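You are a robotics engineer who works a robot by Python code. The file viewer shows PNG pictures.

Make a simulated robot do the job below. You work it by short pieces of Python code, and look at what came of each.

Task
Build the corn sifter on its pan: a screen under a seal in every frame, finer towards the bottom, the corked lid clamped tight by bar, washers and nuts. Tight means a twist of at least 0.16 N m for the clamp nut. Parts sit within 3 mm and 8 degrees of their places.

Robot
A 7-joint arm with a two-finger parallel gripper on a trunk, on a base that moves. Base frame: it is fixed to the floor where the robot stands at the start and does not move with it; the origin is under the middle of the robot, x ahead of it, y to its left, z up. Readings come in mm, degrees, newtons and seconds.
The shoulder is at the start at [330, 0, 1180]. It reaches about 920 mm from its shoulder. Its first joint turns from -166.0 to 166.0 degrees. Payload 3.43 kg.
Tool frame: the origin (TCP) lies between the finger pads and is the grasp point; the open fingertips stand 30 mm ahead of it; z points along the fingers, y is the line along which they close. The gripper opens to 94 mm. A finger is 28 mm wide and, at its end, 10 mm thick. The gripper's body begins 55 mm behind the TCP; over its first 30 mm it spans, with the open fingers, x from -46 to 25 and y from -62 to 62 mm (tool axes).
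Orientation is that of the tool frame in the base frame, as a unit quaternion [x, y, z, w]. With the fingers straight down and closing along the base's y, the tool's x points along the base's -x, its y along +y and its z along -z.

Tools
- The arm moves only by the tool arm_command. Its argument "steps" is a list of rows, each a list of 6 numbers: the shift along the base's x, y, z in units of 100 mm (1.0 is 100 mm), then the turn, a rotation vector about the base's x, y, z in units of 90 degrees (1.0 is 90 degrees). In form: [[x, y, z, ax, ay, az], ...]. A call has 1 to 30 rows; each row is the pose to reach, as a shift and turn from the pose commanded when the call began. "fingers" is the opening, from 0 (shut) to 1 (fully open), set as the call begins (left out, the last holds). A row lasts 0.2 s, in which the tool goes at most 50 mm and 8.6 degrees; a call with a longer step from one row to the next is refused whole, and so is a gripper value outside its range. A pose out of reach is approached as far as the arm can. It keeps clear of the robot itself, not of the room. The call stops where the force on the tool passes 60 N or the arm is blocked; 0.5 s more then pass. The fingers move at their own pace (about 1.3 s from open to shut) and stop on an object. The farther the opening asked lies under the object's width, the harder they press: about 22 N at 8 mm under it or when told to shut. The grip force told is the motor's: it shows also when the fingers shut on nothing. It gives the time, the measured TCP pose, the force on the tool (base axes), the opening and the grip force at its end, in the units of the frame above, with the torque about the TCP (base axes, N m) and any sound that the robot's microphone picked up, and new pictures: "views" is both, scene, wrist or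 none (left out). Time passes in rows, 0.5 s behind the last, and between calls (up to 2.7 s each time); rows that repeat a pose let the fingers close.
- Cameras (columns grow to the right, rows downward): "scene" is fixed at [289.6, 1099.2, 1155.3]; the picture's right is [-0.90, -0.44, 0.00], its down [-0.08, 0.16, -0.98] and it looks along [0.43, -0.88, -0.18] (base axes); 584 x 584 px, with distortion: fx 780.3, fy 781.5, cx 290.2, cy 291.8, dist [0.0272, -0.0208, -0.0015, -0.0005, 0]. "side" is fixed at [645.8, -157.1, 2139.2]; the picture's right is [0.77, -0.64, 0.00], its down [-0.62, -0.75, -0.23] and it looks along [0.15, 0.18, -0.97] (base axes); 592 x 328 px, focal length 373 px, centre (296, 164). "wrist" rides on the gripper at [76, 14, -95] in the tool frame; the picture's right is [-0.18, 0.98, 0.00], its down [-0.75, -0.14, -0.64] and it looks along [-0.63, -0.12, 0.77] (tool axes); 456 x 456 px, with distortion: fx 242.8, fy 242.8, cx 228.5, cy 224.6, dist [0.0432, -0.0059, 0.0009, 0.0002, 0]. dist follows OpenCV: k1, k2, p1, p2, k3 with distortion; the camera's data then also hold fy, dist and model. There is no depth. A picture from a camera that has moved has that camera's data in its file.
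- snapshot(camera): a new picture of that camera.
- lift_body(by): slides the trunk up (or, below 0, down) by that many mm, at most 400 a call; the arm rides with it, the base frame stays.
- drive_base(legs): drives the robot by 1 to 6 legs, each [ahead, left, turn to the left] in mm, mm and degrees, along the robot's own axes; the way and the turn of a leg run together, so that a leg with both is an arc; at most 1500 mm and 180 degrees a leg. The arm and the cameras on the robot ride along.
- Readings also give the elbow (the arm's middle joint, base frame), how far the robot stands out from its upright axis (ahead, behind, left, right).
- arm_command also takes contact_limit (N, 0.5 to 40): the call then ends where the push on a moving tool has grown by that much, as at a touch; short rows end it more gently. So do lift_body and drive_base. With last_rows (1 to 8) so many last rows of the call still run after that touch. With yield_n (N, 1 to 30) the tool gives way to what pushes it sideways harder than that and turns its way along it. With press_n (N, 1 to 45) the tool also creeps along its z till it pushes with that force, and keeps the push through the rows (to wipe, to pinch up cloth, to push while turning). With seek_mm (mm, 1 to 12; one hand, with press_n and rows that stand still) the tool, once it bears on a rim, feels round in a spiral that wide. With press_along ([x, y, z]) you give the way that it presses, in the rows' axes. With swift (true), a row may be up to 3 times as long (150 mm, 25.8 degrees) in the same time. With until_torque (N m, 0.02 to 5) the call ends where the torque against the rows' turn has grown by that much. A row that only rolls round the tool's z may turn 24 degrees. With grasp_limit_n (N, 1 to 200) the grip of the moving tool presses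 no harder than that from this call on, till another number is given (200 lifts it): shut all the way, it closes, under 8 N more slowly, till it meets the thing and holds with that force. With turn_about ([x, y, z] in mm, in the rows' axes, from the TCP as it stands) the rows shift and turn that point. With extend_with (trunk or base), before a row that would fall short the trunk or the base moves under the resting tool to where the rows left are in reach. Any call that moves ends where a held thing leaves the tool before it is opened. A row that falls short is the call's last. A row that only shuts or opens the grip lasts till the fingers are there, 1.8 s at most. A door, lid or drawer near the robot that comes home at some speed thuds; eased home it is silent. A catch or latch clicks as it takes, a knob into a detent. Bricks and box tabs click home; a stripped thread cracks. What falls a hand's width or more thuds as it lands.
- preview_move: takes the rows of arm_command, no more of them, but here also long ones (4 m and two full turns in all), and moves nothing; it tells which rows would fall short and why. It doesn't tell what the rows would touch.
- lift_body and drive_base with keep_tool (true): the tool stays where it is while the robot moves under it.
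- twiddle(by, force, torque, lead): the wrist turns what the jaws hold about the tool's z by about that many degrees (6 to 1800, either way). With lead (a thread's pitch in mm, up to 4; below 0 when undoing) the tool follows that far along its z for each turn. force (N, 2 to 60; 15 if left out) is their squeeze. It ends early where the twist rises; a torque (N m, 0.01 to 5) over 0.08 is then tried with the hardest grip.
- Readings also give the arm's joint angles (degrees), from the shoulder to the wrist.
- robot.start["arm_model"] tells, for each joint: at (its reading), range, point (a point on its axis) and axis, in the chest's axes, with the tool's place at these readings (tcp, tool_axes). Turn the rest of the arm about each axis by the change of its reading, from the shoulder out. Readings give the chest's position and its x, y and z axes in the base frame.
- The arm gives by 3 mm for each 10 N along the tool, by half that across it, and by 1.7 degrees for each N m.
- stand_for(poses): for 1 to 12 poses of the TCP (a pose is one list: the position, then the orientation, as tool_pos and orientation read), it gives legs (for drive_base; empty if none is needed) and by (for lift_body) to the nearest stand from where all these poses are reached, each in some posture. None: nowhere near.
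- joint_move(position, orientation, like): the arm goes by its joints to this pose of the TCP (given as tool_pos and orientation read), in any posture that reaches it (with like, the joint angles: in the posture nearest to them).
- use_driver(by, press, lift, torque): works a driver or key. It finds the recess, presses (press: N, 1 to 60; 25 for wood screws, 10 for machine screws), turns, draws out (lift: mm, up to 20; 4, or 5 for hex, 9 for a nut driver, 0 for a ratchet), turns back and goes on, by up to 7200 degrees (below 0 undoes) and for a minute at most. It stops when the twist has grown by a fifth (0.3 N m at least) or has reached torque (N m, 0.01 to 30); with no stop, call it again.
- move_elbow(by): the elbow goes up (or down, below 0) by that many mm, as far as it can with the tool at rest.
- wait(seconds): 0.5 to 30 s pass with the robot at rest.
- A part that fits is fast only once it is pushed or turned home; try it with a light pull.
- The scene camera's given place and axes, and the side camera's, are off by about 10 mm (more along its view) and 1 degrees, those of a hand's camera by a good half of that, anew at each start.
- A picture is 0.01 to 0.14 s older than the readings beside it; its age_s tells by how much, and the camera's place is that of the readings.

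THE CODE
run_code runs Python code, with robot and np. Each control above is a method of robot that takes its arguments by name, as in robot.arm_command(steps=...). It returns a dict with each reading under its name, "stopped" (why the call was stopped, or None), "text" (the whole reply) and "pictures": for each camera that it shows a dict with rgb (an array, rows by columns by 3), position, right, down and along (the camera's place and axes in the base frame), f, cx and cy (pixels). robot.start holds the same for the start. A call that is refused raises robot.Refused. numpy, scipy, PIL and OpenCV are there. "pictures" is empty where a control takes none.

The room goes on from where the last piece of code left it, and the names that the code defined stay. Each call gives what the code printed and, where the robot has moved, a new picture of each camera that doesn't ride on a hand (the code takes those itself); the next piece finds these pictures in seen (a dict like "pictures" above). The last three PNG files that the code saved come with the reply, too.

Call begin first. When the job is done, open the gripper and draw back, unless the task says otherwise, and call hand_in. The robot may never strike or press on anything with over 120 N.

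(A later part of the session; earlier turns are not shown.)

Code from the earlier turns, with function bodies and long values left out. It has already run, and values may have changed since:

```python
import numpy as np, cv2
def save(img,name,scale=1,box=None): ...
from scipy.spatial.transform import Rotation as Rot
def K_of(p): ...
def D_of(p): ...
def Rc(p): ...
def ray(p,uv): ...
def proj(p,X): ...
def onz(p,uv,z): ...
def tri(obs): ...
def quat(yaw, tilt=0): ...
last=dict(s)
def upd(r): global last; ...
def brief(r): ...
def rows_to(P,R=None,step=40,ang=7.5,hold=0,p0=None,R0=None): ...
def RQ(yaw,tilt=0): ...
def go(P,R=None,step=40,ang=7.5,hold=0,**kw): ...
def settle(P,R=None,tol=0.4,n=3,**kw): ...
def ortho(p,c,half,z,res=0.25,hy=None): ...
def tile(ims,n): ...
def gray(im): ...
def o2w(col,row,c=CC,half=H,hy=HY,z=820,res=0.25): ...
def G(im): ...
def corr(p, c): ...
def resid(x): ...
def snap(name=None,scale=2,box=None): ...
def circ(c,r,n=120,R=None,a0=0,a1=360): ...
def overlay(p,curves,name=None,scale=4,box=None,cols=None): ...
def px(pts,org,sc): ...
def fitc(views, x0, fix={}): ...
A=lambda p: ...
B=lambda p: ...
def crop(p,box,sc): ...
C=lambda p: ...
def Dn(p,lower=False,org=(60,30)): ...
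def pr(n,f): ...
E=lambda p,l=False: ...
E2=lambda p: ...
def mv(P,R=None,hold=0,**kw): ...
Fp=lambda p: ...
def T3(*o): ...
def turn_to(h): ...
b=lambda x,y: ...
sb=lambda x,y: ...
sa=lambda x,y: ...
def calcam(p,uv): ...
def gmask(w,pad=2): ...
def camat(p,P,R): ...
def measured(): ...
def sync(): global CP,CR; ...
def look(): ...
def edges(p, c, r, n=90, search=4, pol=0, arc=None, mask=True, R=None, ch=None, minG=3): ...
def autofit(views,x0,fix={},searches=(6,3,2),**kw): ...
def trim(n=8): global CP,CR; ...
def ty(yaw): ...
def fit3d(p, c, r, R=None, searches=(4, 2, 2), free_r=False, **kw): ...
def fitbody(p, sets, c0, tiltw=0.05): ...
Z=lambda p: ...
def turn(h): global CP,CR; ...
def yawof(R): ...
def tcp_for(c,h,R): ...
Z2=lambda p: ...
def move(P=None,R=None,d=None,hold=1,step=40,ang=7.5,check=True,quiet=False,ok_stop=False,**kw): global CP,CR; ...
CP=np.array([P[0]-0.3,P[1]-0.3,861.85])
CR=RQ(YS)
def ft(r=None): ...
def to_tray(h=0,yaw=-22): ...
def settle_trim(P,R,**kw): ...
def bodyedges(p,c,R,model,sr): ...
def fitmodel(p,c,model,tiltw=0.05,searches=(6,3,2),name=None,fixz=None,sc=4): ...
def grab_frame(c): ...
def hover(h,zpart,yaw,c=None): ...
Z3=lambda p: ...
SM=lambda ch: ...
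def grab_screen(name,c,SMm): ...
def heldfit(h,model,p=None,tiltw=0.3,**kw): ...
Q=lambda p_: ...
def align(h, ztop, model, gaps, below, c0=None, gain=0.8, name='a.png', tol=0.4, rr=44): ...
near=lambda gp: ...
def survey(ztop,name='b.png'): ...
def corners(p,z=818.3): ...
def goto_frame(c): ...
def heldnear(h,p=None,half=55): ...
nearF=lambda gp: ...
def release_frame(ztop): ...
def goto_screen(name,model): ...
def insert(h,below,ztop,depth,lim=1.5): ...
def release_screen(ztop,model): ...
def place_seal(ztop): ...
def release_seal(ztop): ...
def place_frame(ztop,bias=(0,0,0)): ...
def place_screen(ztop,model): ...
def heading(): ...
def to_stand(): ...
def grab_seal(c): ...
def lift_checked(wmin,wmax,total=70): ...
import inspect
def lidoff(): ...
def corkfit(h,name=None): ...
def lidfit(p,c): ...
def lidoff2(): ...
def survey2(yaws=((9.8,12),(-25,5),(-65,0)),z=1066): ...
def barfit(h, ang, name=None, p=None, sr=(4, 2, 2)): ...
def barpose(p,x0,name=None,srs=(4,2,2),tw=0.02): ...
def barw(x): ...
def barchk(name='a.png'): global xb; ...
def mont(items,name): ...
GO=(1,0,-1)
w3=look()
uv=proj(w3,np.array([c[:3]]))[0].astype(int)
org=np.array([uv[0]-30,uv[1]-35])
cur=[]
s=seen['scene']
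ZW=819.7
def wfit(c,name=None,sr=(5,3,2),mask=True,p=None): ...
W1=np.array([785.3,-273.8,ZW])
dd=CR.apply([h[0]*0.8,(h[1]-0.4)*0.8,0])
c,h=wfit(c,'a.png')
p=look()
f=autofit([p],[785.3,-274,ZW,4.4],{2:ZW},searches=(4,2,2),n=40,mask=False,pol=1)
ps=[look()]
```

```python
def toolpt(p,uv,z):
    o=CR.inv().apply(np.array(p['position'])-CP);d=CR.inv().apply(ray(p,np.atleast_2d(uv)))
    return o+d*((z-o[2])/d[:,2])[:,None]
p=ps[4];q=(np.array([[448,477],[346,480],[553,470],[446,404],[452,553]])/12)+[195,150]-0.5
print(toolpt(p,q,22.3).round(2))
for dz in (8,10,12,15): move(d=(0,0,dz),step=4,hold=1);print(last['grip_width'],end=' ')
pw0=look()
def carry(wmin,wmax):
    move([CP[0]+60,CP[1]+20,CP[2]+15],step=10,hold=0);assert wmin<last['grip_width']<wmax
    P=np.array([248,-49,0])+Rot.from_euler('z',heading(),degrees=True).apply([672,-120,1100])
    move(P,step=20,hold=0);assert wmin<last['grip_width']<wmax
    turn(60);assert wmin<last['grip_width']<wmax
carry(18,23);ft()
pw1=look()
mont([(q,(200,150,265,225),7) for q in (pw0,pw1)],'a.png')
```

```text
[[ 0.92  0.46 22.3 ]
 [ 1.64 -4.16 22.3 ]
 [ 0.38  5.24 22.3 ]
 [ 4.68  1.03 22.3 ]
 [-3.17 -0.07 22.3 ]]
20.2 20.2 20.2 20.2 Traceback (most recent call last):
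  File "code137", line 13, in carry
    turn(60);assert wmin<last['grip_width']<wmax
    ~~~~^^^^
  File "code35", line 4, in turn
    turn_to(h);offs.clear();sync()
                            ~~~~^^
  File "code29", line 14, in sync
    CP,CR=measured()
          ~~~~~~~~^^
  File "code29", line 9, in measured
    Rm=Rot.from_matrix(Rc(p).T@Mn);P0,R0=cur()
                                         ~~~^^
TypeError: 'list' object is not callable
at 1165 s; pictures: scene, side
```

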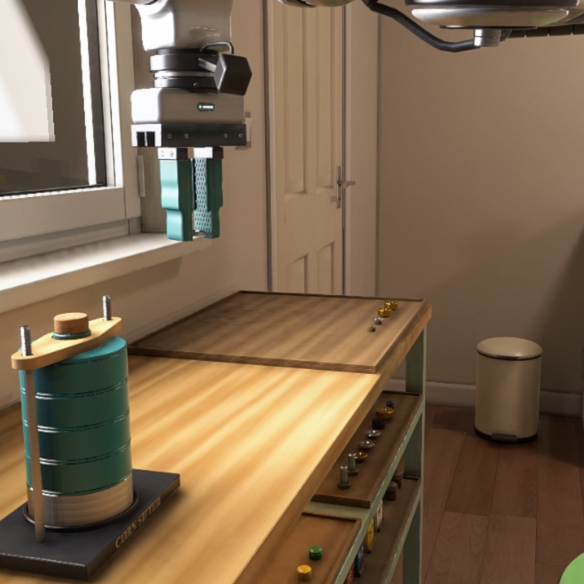

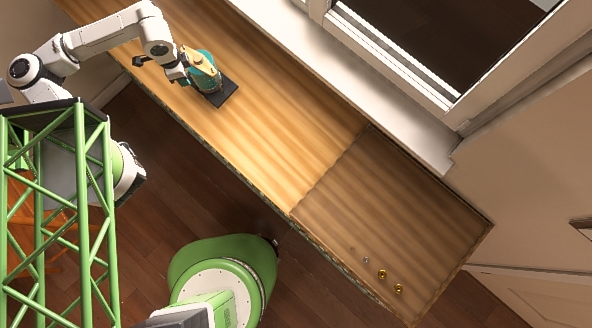

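```python
import linecache
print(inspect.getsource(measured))
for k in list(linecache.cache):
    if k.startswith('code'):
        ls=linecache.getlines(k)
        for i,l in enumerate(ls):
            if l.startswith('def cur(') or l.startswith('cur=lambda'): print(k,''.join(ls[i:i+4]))
import re
names=set()
for k in list(linecache.cache):
    if k.startswith('code'):
        for l in linecache.getlines(k):
            m=re.match(r'def (\w+)\(',l) or re.match(r'(\w+)=lambda',l)
            if m: names.add(m.group(1))
print([n for n in names if not callable(globals().get(n))]);print(sorted(names))
```

```text
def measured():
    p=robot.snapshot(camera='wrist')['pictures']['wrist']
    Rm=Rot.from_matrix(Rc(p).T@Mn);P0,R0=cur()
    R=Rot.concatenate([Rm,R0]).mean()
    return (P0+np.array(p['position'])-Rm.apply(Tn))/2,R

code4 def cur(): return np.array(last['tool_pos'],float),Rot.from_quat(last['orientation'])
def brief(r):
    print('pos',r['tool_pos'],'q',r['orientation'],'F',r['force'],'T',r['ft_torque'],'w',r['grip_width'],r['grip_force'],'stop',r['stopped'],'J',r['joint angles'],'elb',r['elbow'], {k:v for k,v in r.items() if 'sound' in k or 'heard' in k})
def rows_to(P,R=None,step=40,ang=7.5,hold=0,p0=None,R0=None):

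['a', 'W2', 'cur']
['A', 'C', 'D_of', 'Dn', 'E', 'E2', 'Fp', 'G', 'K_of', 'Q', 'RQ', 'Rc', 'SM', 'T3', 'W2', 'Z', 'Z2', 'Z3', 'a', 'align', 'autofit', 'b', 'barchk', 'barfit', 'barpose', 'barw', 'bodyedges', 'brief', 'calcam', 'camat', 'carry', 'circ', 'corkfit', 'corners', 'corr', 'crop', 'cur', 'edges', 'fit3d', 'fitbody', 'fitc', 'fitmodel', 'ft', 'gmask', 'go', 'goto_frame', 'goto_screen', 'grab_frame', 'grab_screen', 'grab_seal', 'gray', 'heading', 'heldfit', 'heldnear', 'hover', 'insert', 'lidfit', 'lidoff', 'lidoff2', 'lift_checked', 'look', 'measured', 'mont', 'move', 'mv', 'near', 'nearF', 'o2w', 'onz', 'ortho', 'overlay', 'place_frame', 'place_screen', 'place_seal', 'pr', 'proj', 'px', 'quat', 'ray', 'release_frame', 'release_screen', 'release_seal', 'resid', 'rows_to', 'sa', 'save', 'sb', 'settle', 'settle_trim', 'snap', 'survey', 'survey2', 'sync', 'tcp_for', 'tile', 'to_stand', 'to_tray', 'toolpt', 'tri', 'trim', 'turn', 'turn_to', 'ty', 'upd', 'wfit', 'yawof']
at 1165 s; pictures: none, as the robot has not moved
```

```python
def cur(): return np.array(last['tool_pos'],float),Rot.from_quat(last['orientation'])
sync();ft()
pw1=look()
mont([(q,(200,150,265,225),7) for q in (pw0,pw1)],'a.png')
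hw=np.array([0.85,0.5,22.3])
RL=np.array([768.5,615.0]);RR=np.array([791.8,481.0]);ZT=1010.3;ZB=986.0
print(hover(hw,ZT+1.3+30,-65,c=RL));ft()
p=look();save(p['rgb'],'b.png',5,(140,60,320,240))
```

```text
cmd [ 694.4  469.5 1099.7] pos [694.0, 470.2, 1099.4] F [0.0, 0.2, -0.6] T [-0.01, 0.02, 0.01] w 20.2 None []
[ 0.07 -0.09  0.62 -0.17 -0.27 -0.11]
cmd [ 768.4  614.  1063.9] pos [768.4, 614.1, 1064.8] F [0.0, 0.2, 0.1] T [0.0, -0.03, -0.01] w 20.2 None [('mean force', [0.54, 0.18, -0.32])]
at 1170 s; pictures: scene, side, a.png, b.png
```

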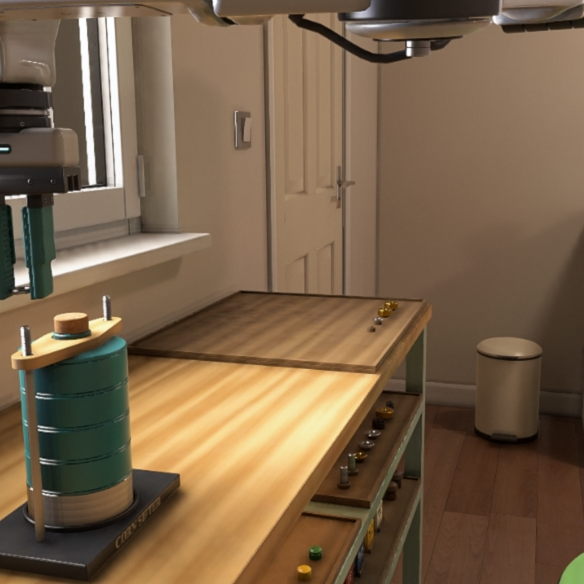

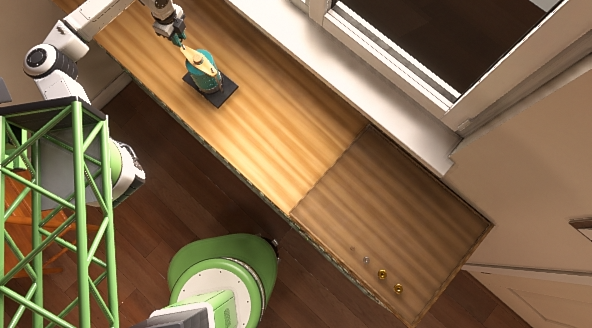

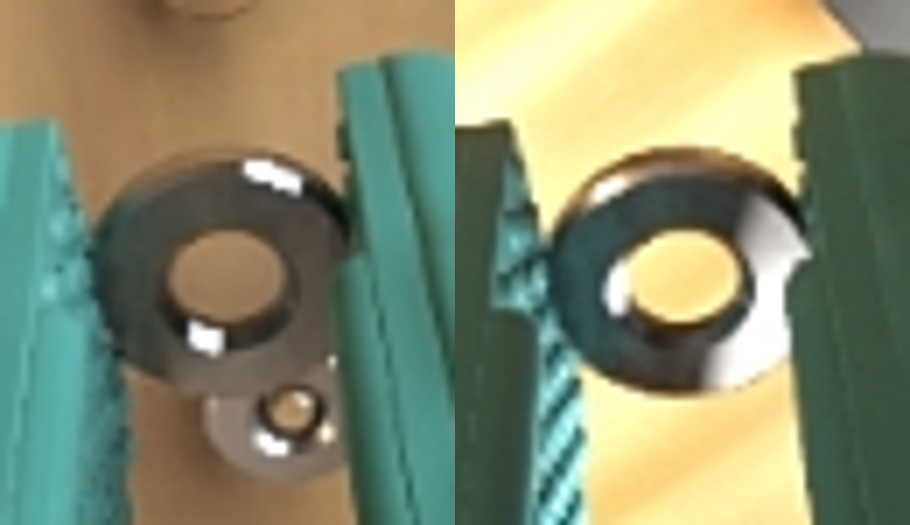

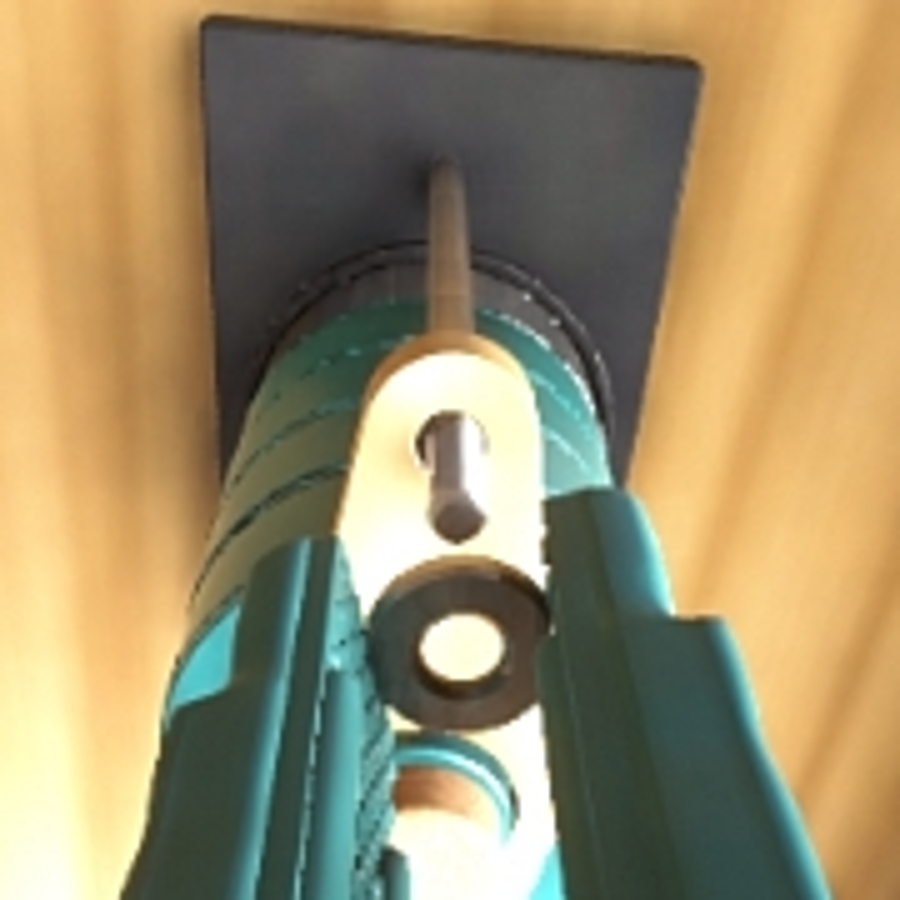

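```python
def camang(p,c): 
    v=np.array(p['position'])[:2]-np.array(c)[:2];return np.degrees(np.arctan2(v[1],v[0]))
a0=camang(p,RL)
t=autofit([p],[*RL,ZT-0.3,3.2],{2:ZT-0.3},searches=(4,2,2),n=30,mask=False,pol=1,arc=(a0+80,a0+280));print(t)
hh=autofit([p],[*RL,ZB,5],{2:ZB},searches=(4,2,2),n=30,mask=False,pol=1,arc=(a0-100,a0+100));print(hh)
en=autofit([p],[*RL,ZB,13.5],{2:ZB},searches=(4,2,2),n=40,mask=False,pol=-1,arc=(99.8-78,99.8+78));print(en)
wf=autofit([p],[*(CP+CR.apply(hw)),4.5],{2:CP[2]-hw[2]},searches=(3,2,2),n=40,mask=False,pol=-1);print(wf,CR.inv().apply(wf[0][:3]-CP))
overlay(p,[circ(t[0][:3],t[0][3],24),circ(hh[0][:3],hh[0][3],24),circ(en[0][:3],en[0][3],40),circ(wf[0][:3],wf[0][3],24),circ([*RL,ZT-1],4,24)],'a.png',12,(200,120,265,210))
```

```text
(array([ 768.49459513,  615.36449966, 1010.        ,    3.45743448]), np.float64(0.08762706709359845), 30)
(array([768.4609397 , 614.80711576, 986.        ,   5.42202872]), np.float64(0.04784217779868876), 29)
(array([768.41034125, 615.26357283, 986.        ,  13.03416133]), np.float64(0.2915283963711665), 36)
(array([ 768.46112528,  615.13463744, 1041.6       ,    4.33415567]), np.float64(0.10569639041493983), 40) [ 0.98845213  0.52166778 22.3       ]
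at 1170 s; pictures: a.png
```

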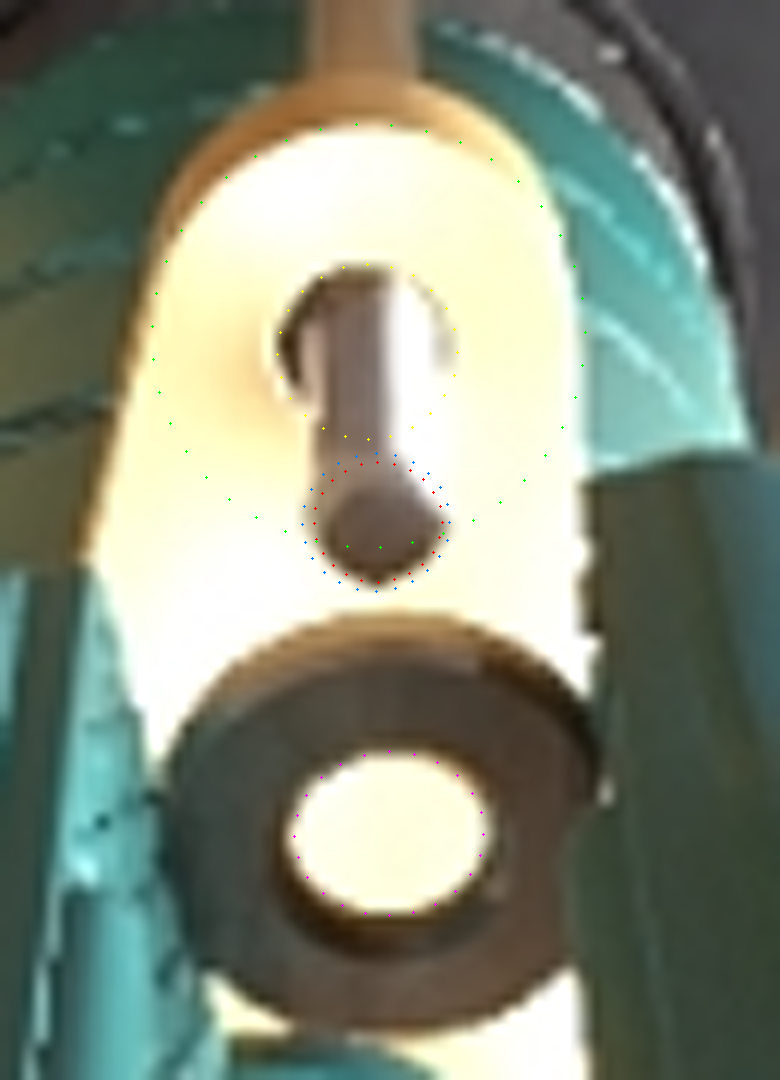

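```python
def marks(p,c,side):
    a0=camang(p,c);ea=99.8 if side=='L' else -80.2
    hh=autofit([p],[*c,ZB,5.3],{2:ZB,3:5.3},searches=(4,2,2),n=30,mask=True,pol=1,arc=(a0-80,a0+80))
    en=autofit([p],[*c,ZB,13.05],{2:ZB,3:13.05},searches=(4,2,2),n=40,mask=True,pol=-1,arc=(ea-78,ea+78))
    return hh,en
h0,e0=marks(p,RL,'L');rod0=np.array([768.5,615.25]);print(h0,e0)
hw=np.array([0.95,0.5,22.3]);d=rod0-(CP+CR.apply(hw))[:2]
for gp in (18,9,4,2):
    move([CP[0]+0.8*d[0],CP[1]+0.8*d[1],ZT+gp+1.4+hw[2]],hold=2,step=6,contact_limit=3)
    p=look();h1,e1=marks(p,rod0,'L');w=(CP+CR.apply(hw))[:2]
    dh=rod0+h1[0][:2]-h0[0][:2]-w;de=rod0+e1[0][:2]-e0[0][:2]-w
    print(gp,'hole',dh.round(2),round(h1[1],2),h1[2],'end',de.round(2),round(e1[1],2),e1[2])
    d=(dh+de)/2 if gp>5 else de
    assert np.linalg.norm(d)<3
overlay(p,[circ([*(w+d),ZT],3,24),circ(e1[0][:3],13.05,40),circ(h1[0][:3],5.3,24)],'a.png',12,(200,130,265,210))
s=robot.snapshot(camera='scene')['pictures']['scene'];save(s['rgb'],'c.png',12,(0,295,70,365))
```

```text
(array([768.4645536 , 614.97867934, 986.        ,   5.3       ]), np.float64(0.056052680101223426), 29) (array([768.40436106, 615.2272961 , 986.        ,  13.05      ]), np.float64(0.29262414763475303), 36)
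18 hole [ 0.47 -0.48] 0.12 26 end [ 0.6  -0.32] 0.24 36
9 hole [0.74 0.05] 0.1 24 end [1.11 0.34] 0.32 33
4 hole [-0.36 -0.2 ] 0.12 24 end [0.3  0.57] 0.39 29
2 hole [-0.05 -1.11] 0.08 22 end [ 0.55 -0.52] 0.45 28
at 1174 s; pictures: scene, side, a.png, c.png
```

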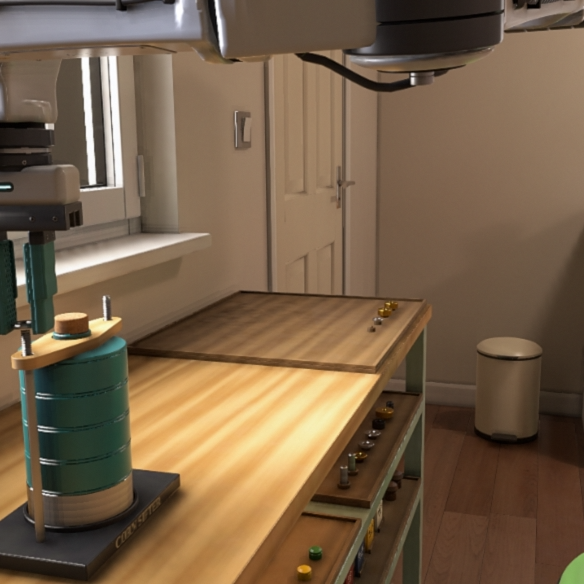

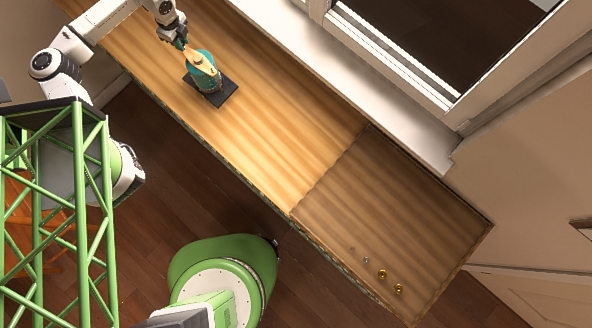

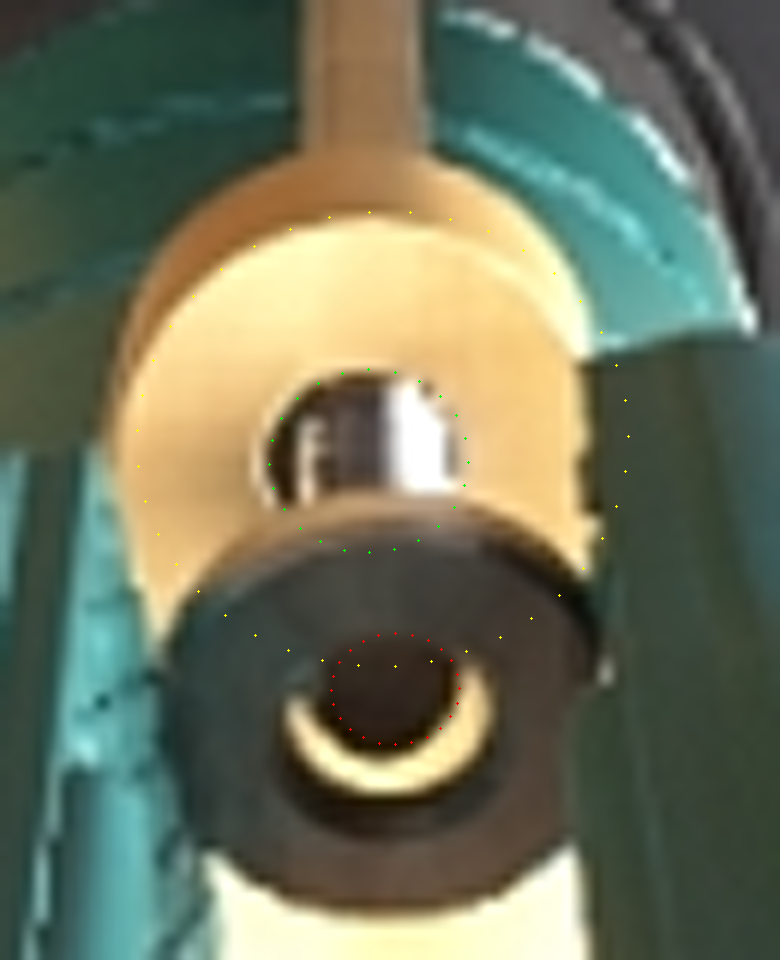

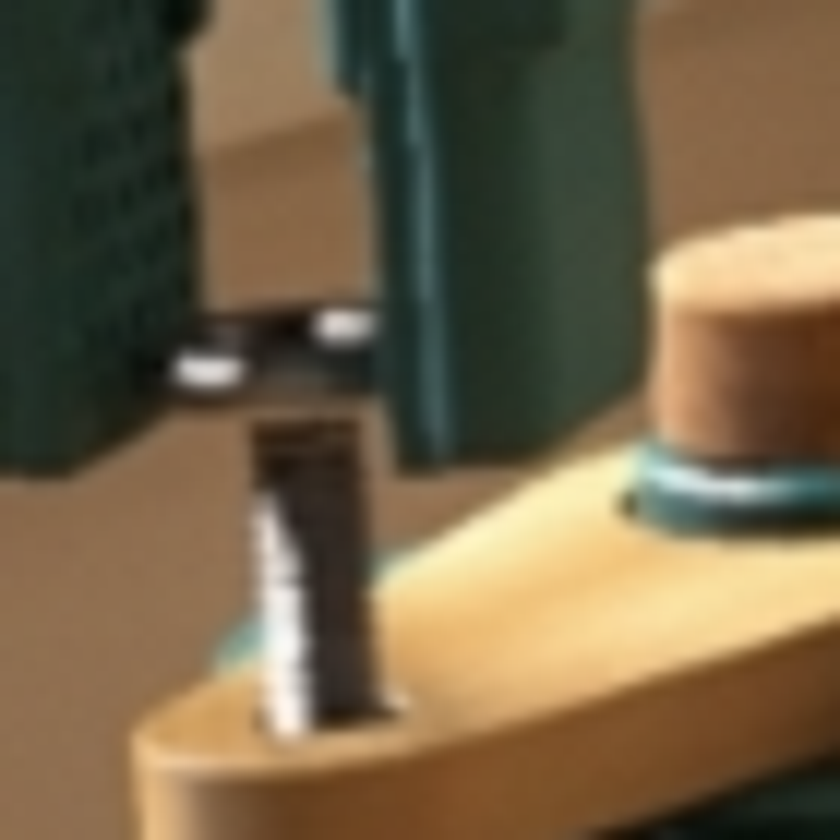

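```python
move(d=(0.15,-1.1,-1.5),hold=2,step=1,contact_limit=2.5,check=False);ft()
p=look();h1,e1=marks(p,rod0,'L');w=(CP+CR.apply(hw))[:2];print((rod0+h1[0][:2]-h0[0][:2]-w).round(2))
overlay(p,[circ([*w,ZT],3,24),circ([*w,ZT-1],4,24)],'a.png',14,(205,155,260,210))
s=robot.snapshot(camera='scene')['pictures']['scene'];save(s['rgb'],'c.png',12,(0,295,70,365))
```

```text
STOP stopped in row 4: the force on the tool changed by as much as was asked; the commanded pose now lies on the row's line, as far along as the tool got
pos [769.8, 613.3, 1034.9] q [0.538, 0.843, -0.001, -0.004] F [-1.3, 0.5, 1.4] T [0.05, 0.04, -0.02] w 20.2 22.1 stop stopped in row 4: the force on the tool changed by as much as was asked; the commanded pose now lies on the row's line, as far along as the tool got J [-32.4, 78.5, 89.2, 85.4, -78.3, -90.3, 71.7] elb [439.8, 604.6, 1247.2] {}
Traceback (most recent call last):
  File "code142", line 2, in <module>
    move(d=(0.15,-1.1,-1.5),hold=2,step=1,contact_limit=2.5,check=False);ft()
    ~~~~^^^^^^^^^^^^^^^^^^^^^^^^^^^^^^^^^^^^^^^^^^^^^^^^^^^^^^^^^^^^^^^^
  File "code38", line 18, in move
    if not ok_stop: print('STOP',r['stopped']);brief(r);raise Exception('stopped')
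                                                        ^^^^^^^^^^^^^^^^^^^^^^^^^^
Exception: stopped
at 1175 s; pictures: scene, side
```

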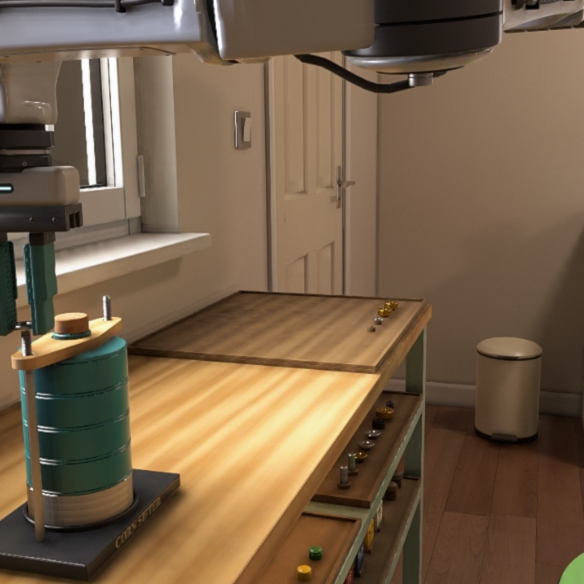

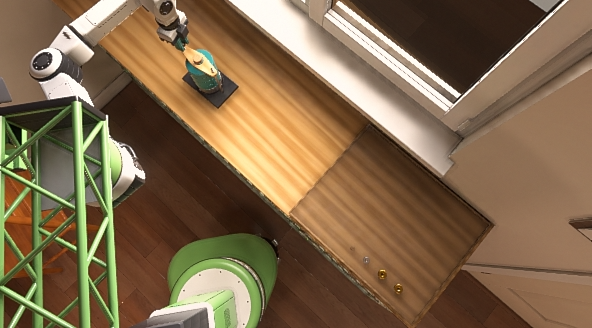

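```python
ft();upd(robot.wait(seconds=1));ft()
p=look();h1,e1=marks(p,rod0,'L');w=(CP+CR.apply(hw))[:2];print((rod0+h1[0][:2]-h0[0][:2]-w).round(2))
overlay(p,[circ([*w,ZT],3,24),circ([*w,ZT-1],4,24)],'a.png',14,(205,155,260,210))
s=robot.snapshot(camera='scene')['pictures']['scene'];save(s['rgb'],'c.png',12,(0,295,70,365))
```

```text
cmd [ 770.   613.3 1034.5] pos [769.8, 613.3, 1034.9] F [-1.3, 0.5, 1.4] T [0.05, 0.04, -0.02] w 20.2 stopped in row 4: the force on the tool  [('mean force', [0.14, 0.64, 1.65]), ('stopped in row 4', "the force on the tool changed by as much as was asked; the commanded pose now lies on the row's line, as far along as the tool got")]
cmd [ 770.   613.3 1034.5] pos [769.8, 613.3, 1034.9] F [-0.5, -0.2, 1.5] T [0.02, 0.01, -0.02] w 20.2 None [('mean force', [-0.77, -0.1, 1.26])]
[-0.78 -0.07]
at 1176 s; pictures: scene, side, a.png, c.png
```

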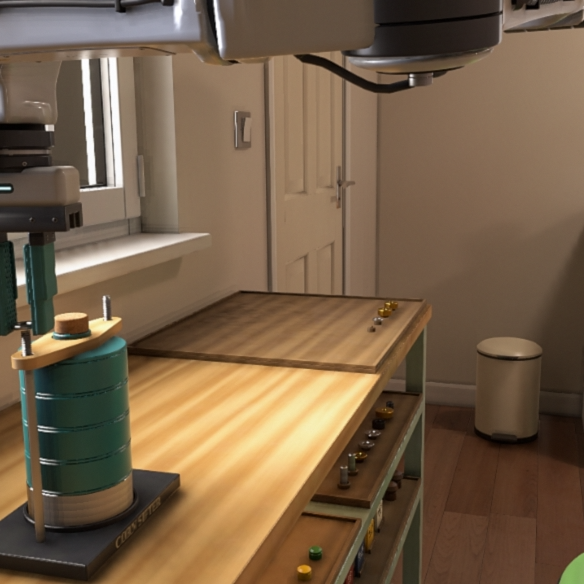

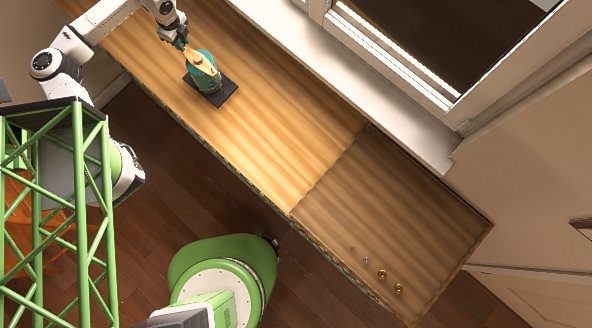

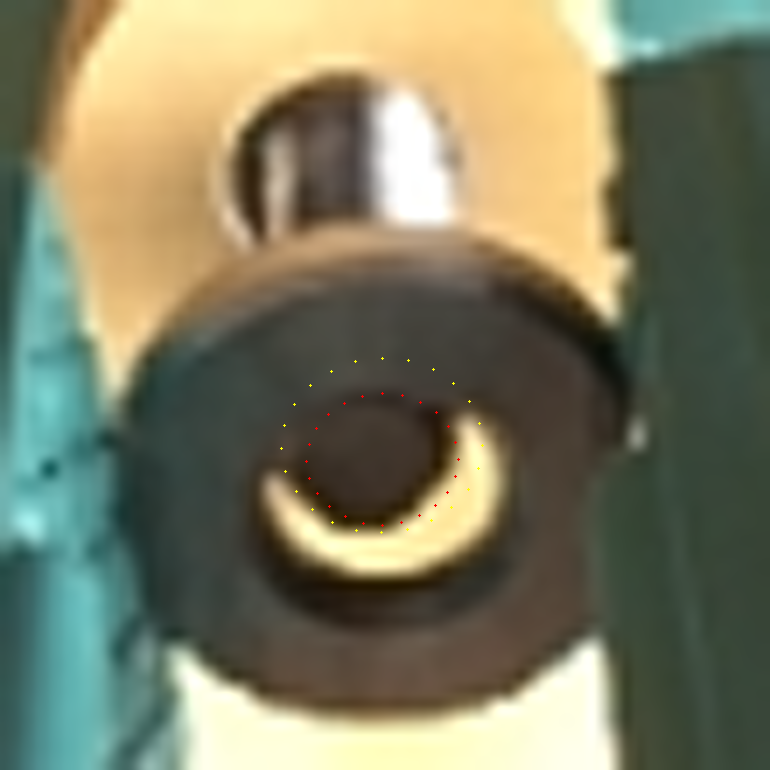

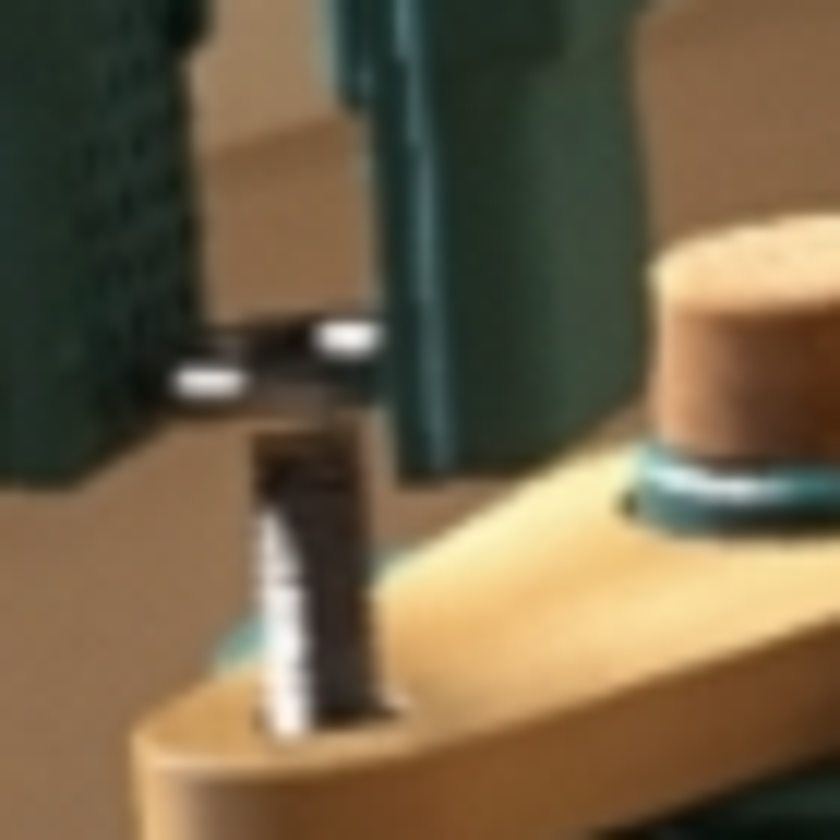

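```python
move(d=(-0.8,-0.1,0),hold=3,check=False);ft()
for k in range(3):
    r=move(d=(0,0,-1.5),hold=3,step=0.75,contact_limit=3,ok_stop=True,check=False);ft()
    if r['stopped']: break
p=look();w=(CP+CR.apply(hw))[:2]
overlay(p,[circ([*w,ZT],3,24)],'a.png',14,(205,155,260,210))
s=robot.snapshot(camera='scene')['pictures']['scene'];save(s['rgb'],'c.png',12,(0,295,70,365))
```

```text
cmd [ 769.2  613.2 1034.5] pos [768.1, 612.8, 1034.3] F [0.2, 0.3, 0.2] T [0.03, -0.04, 0.01] w 20.2 None [('mean force', [-0.48, -0.12, -0.26])]
cmd [ 769.2  613.2 1033. ] pos [768.6, 613.6, 1033.1] F [0.4, -0.1, -0.3] T [0.02, 0.01, -0.01] w 20.2 None [('mean force', [0.05, 0.72, 0.05])]
cmd [ 769.2  613.2 1031.5] pos [767.4, 612.7, 1032.5] F [0.6, 0.0, 0.4] T [0.0, 0.01, -0.01] w 20.2 None [('mean force', [-0.02, -0.02, -0.13])]
cmd [ 769.2  613.2 1030. ] pos [766.7, 611.6, 1030.5] F [0.5, 3.5, 0.0] T [0.09, -0.01, -0.04] w 20.2 None [('mean force', [0.72, 2.17, 1.15])]
at 1180 s; pictures: scene, side, a.png, c.png
```

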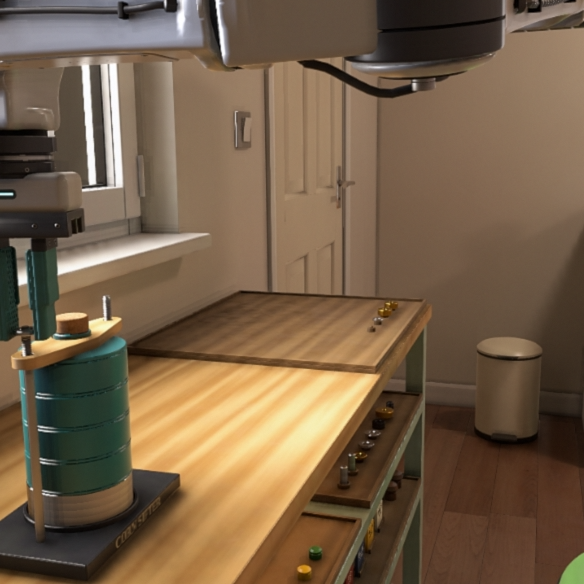

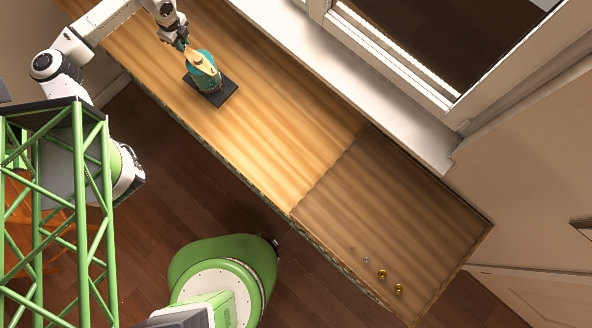

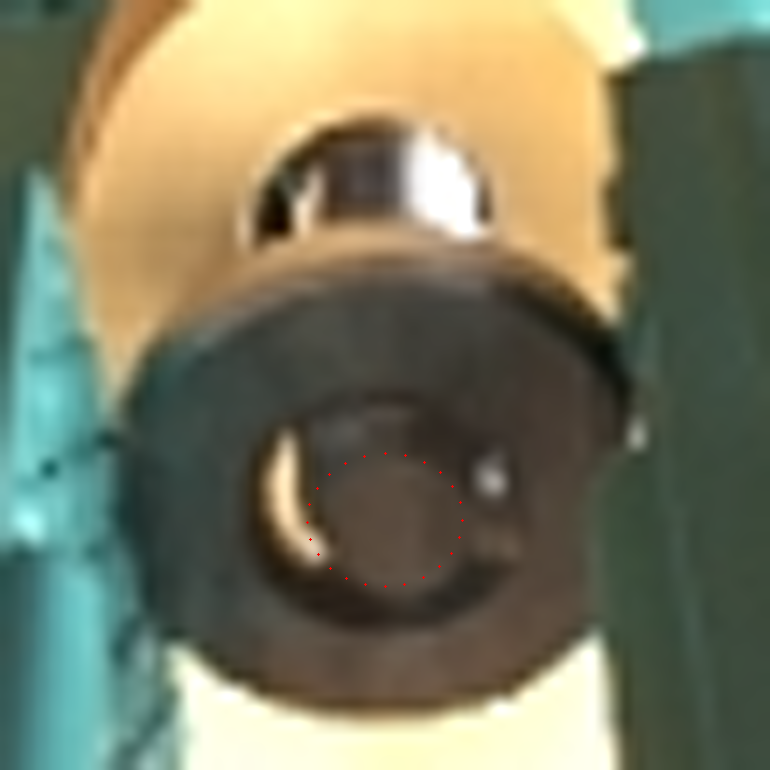

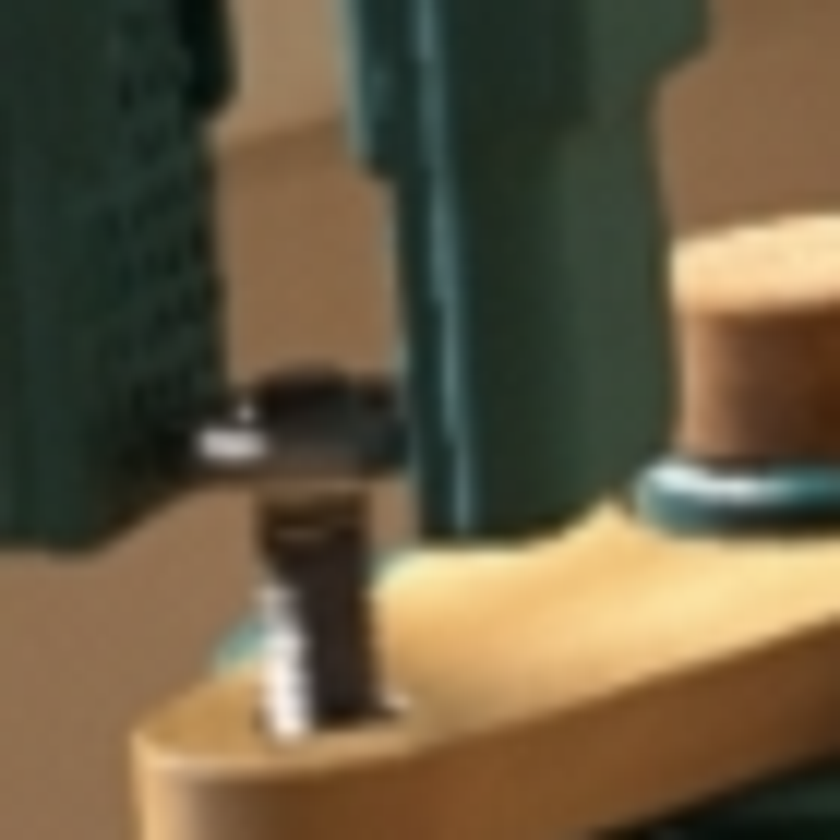

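```python
def slide_down(zend,dz=3,lim=4):
    while CP[2]>zend+0.05:
        F=np.array(last.get('mean force',last['force']));lat=np.clip(F[:2]*0.25,-0.7,0.7)*(np.linalg.norm(F[:2])>0.9)
        r=move([CP[0]+lat[0],CP[1]+lat[1],max(zend,CP[2]-dz)],hold=3,step=1,contact_limit=lim,ok_stop=True,check=False);ft()
        if r['stopped']: return False
    return True
move(d=(0.5,0.7,0),hold=3,check=False);ft()
ok=slide_down(1017.2)
if ok:
    move(fingers=30/94,hold=5);ft()
    move(d=(0,0,45),step=8,hold=2,contact_limit=4)
p=look();save(p['rgb'],'a.png',8,(180,100,290,210))
s=robot.snapshot(camera='scene')['pictures']['scene'];save(s['rgb'],'c.png',12,(0,310,70,380))
```

```text
cmd [ 769.7  613.9 1030. ] pos [770.5, 613.7, 1029.8] F [-0.2, -0.3, -0.5] T [-0.02, 0.02, 0.04] w 20.2 None [('mean force', [-0.03, -0.09, -0.16])]
cmd [ 769.7  613.9 1027. ] pos [769.2, 613.0, 1026.4] F [-0.9, 1.1, 0.5] T [-0.04, 0.0, -0.01] w 20.2 None [('mean force', [-1.18, 0.19, 0.67])]
cmd [ 769.4  614.  1024. ] pos [768.4, 612.8, 1023.3] F [-0.4, 0.4, 0.3] T [-0.01, 0.0, 0.03] w 20.2 None [('mean force', [-0.18, -0.07, -0.19])]
cmd [ 769.4  614.  1021. ] pos [769.0, 614.0, 1021.2] F [0.3, 0.2, -0.1] T [0.0, -0.02, -0.01] w 20.2 None [('mean force', [-0.3, 0.07, -0.36])]
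cmd [ 769.4  614.  1018. ] pos [769.1, 613.8, 1017.5] F [1.0, 0.3, 0.2] T [0.02, 0.01, -0.01] w 20.2 None [('mean force', [-0.36, -0.3, 0.02])]
cmd [ 769.4  614.  1017.2] pos [769.2, 614.1, 1017.1] F [0.4, 0.2, 0.2] T [-0.02, -0.02, 0.01] w 20.2 None [('mean force', [0.2, -0.08, -0.49])]
cmd [ 769.4  614.  1017.2] pos [769.7, 614.1, 1017.9] F [0.9, 0.6, 0.5] T [0.03, -0.02, -0.01] w 30.2 None [('mean force', [-0.11, -0.1, -0.07])]
at 1192 s; pictures: scene, side, a.png, c.png
```

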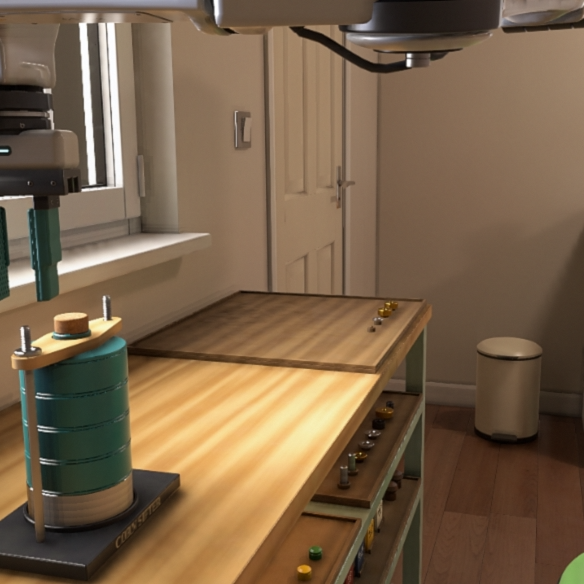

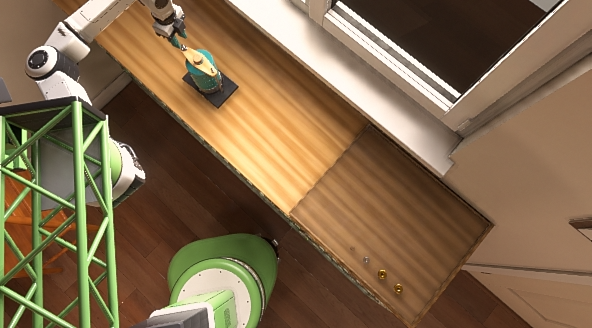

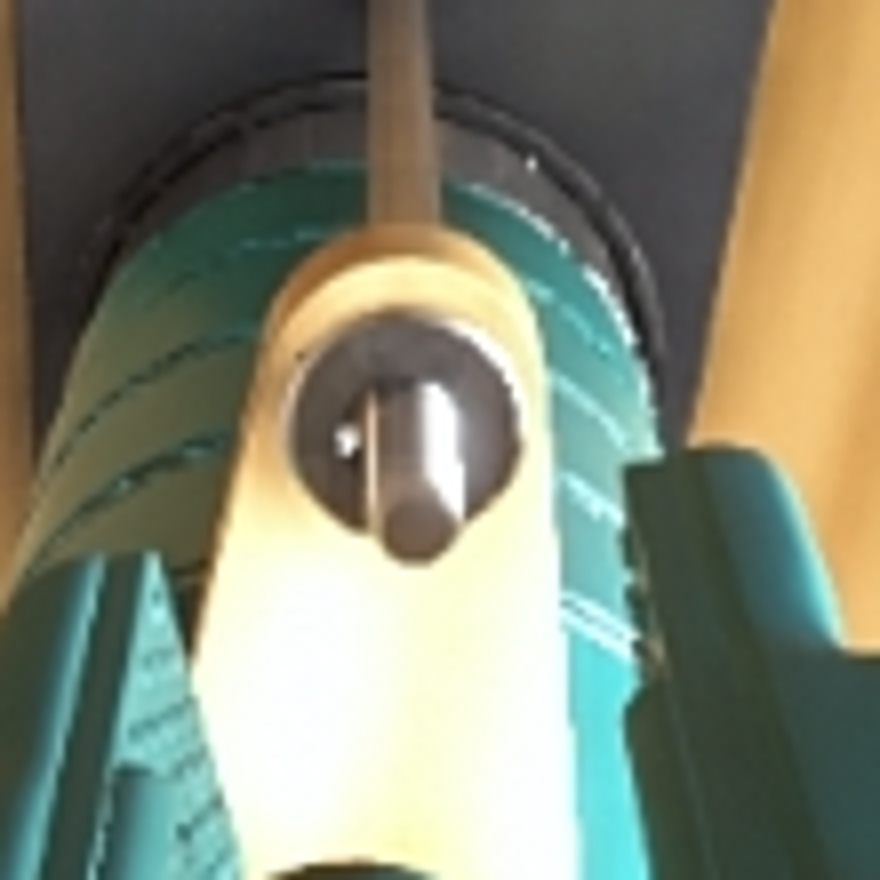

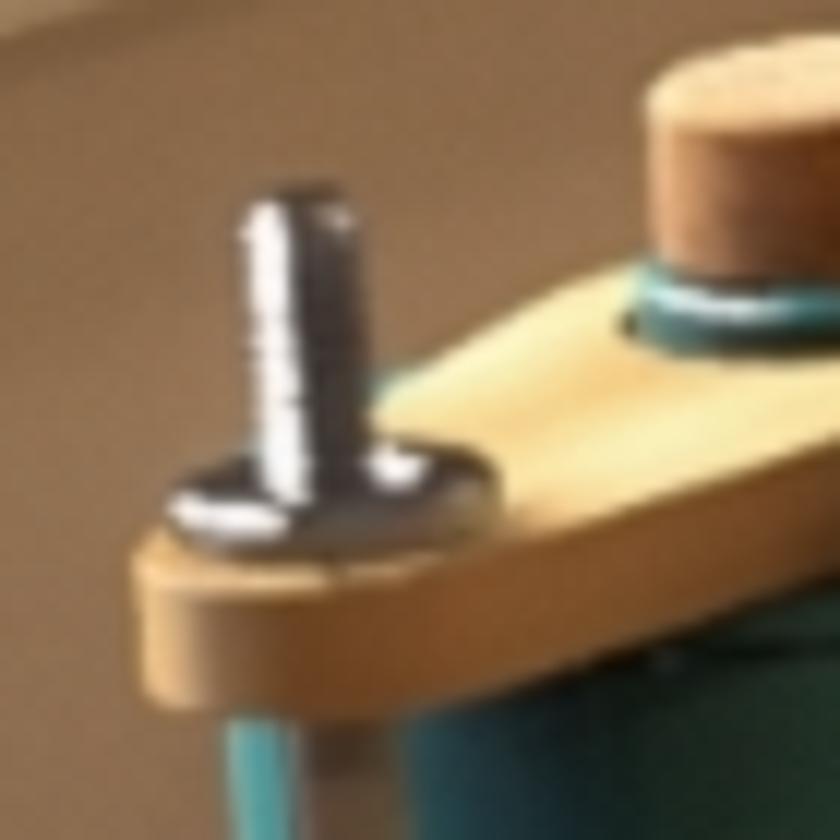

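```python
to_tray(0,-22)
W2p=np.array([793.2,-332.0,ZW])
move([W2p[0]+5,W2p[1],930],RQ(-82),fingers=34/94,hold=0)
move([W2p[0],W2p[1],868],hold=1)
print(settle_trim([W2p[0],W2p[1],853],RQ(-82)))
def whole(c,name=None,sr=(6,3,2)):
    p=look();f=autofit([p],[*c,4.35],{2:c[2],3:4.35},searches=sr,n=40,mask=False,pol=1);h=CR.inv().apply(f[0][:3]-CP);print('hole',f[0].round(2),round(f[1],2),h.round(2))
    if name: overlay(p,[circ(f[0][:3],4.35,24),circ(f[0][:3],10.9,40)],name,9,(180,130,280,230))
    return f[0][:3],h
c,h=wfit(W2p,sr=(7,3,2));c,h=whole(c,'b.png',sr=(3,2,2))
assert np.linalg.norm(h[:2])<4
dd=CR.apply([h[0]*0.8,(h[1]-0.4)*0.8,0])
move([CP[0]+dd[0],CP[1]+dd[1],842],hold=3,contact_limit=3,step=3);ft()
c,h=whole(c,'a.png',sr=(4,2,2))
```

```text
[-0.33  0.33  0.4  -0.08 -0.09  0.15]
washer [ 793.51 -333.32  819.7    10.45] 0.3 54 tool [-1.35  0.13 33.3 ]
hole [ 793.45 -332.76  819.7     4.35] 0.2 [-0.79  0.14 33.3 ]
cmd [ 793.1 -332.7  842. ] pos [793.5, -333.6, 841.6] F [-0.2, 0.2, -0.6] T [-0.01, 0.0, 0.01] w 34.2 None [('mean force', [0.1, -0.01, -0.12])]
hole [ 793.24 -332.2   819.7     4.35] 0.2 [ 0.43  0.22 22.3 ]
at 1205 s; pictures: scene, side, b.png, a.png
```

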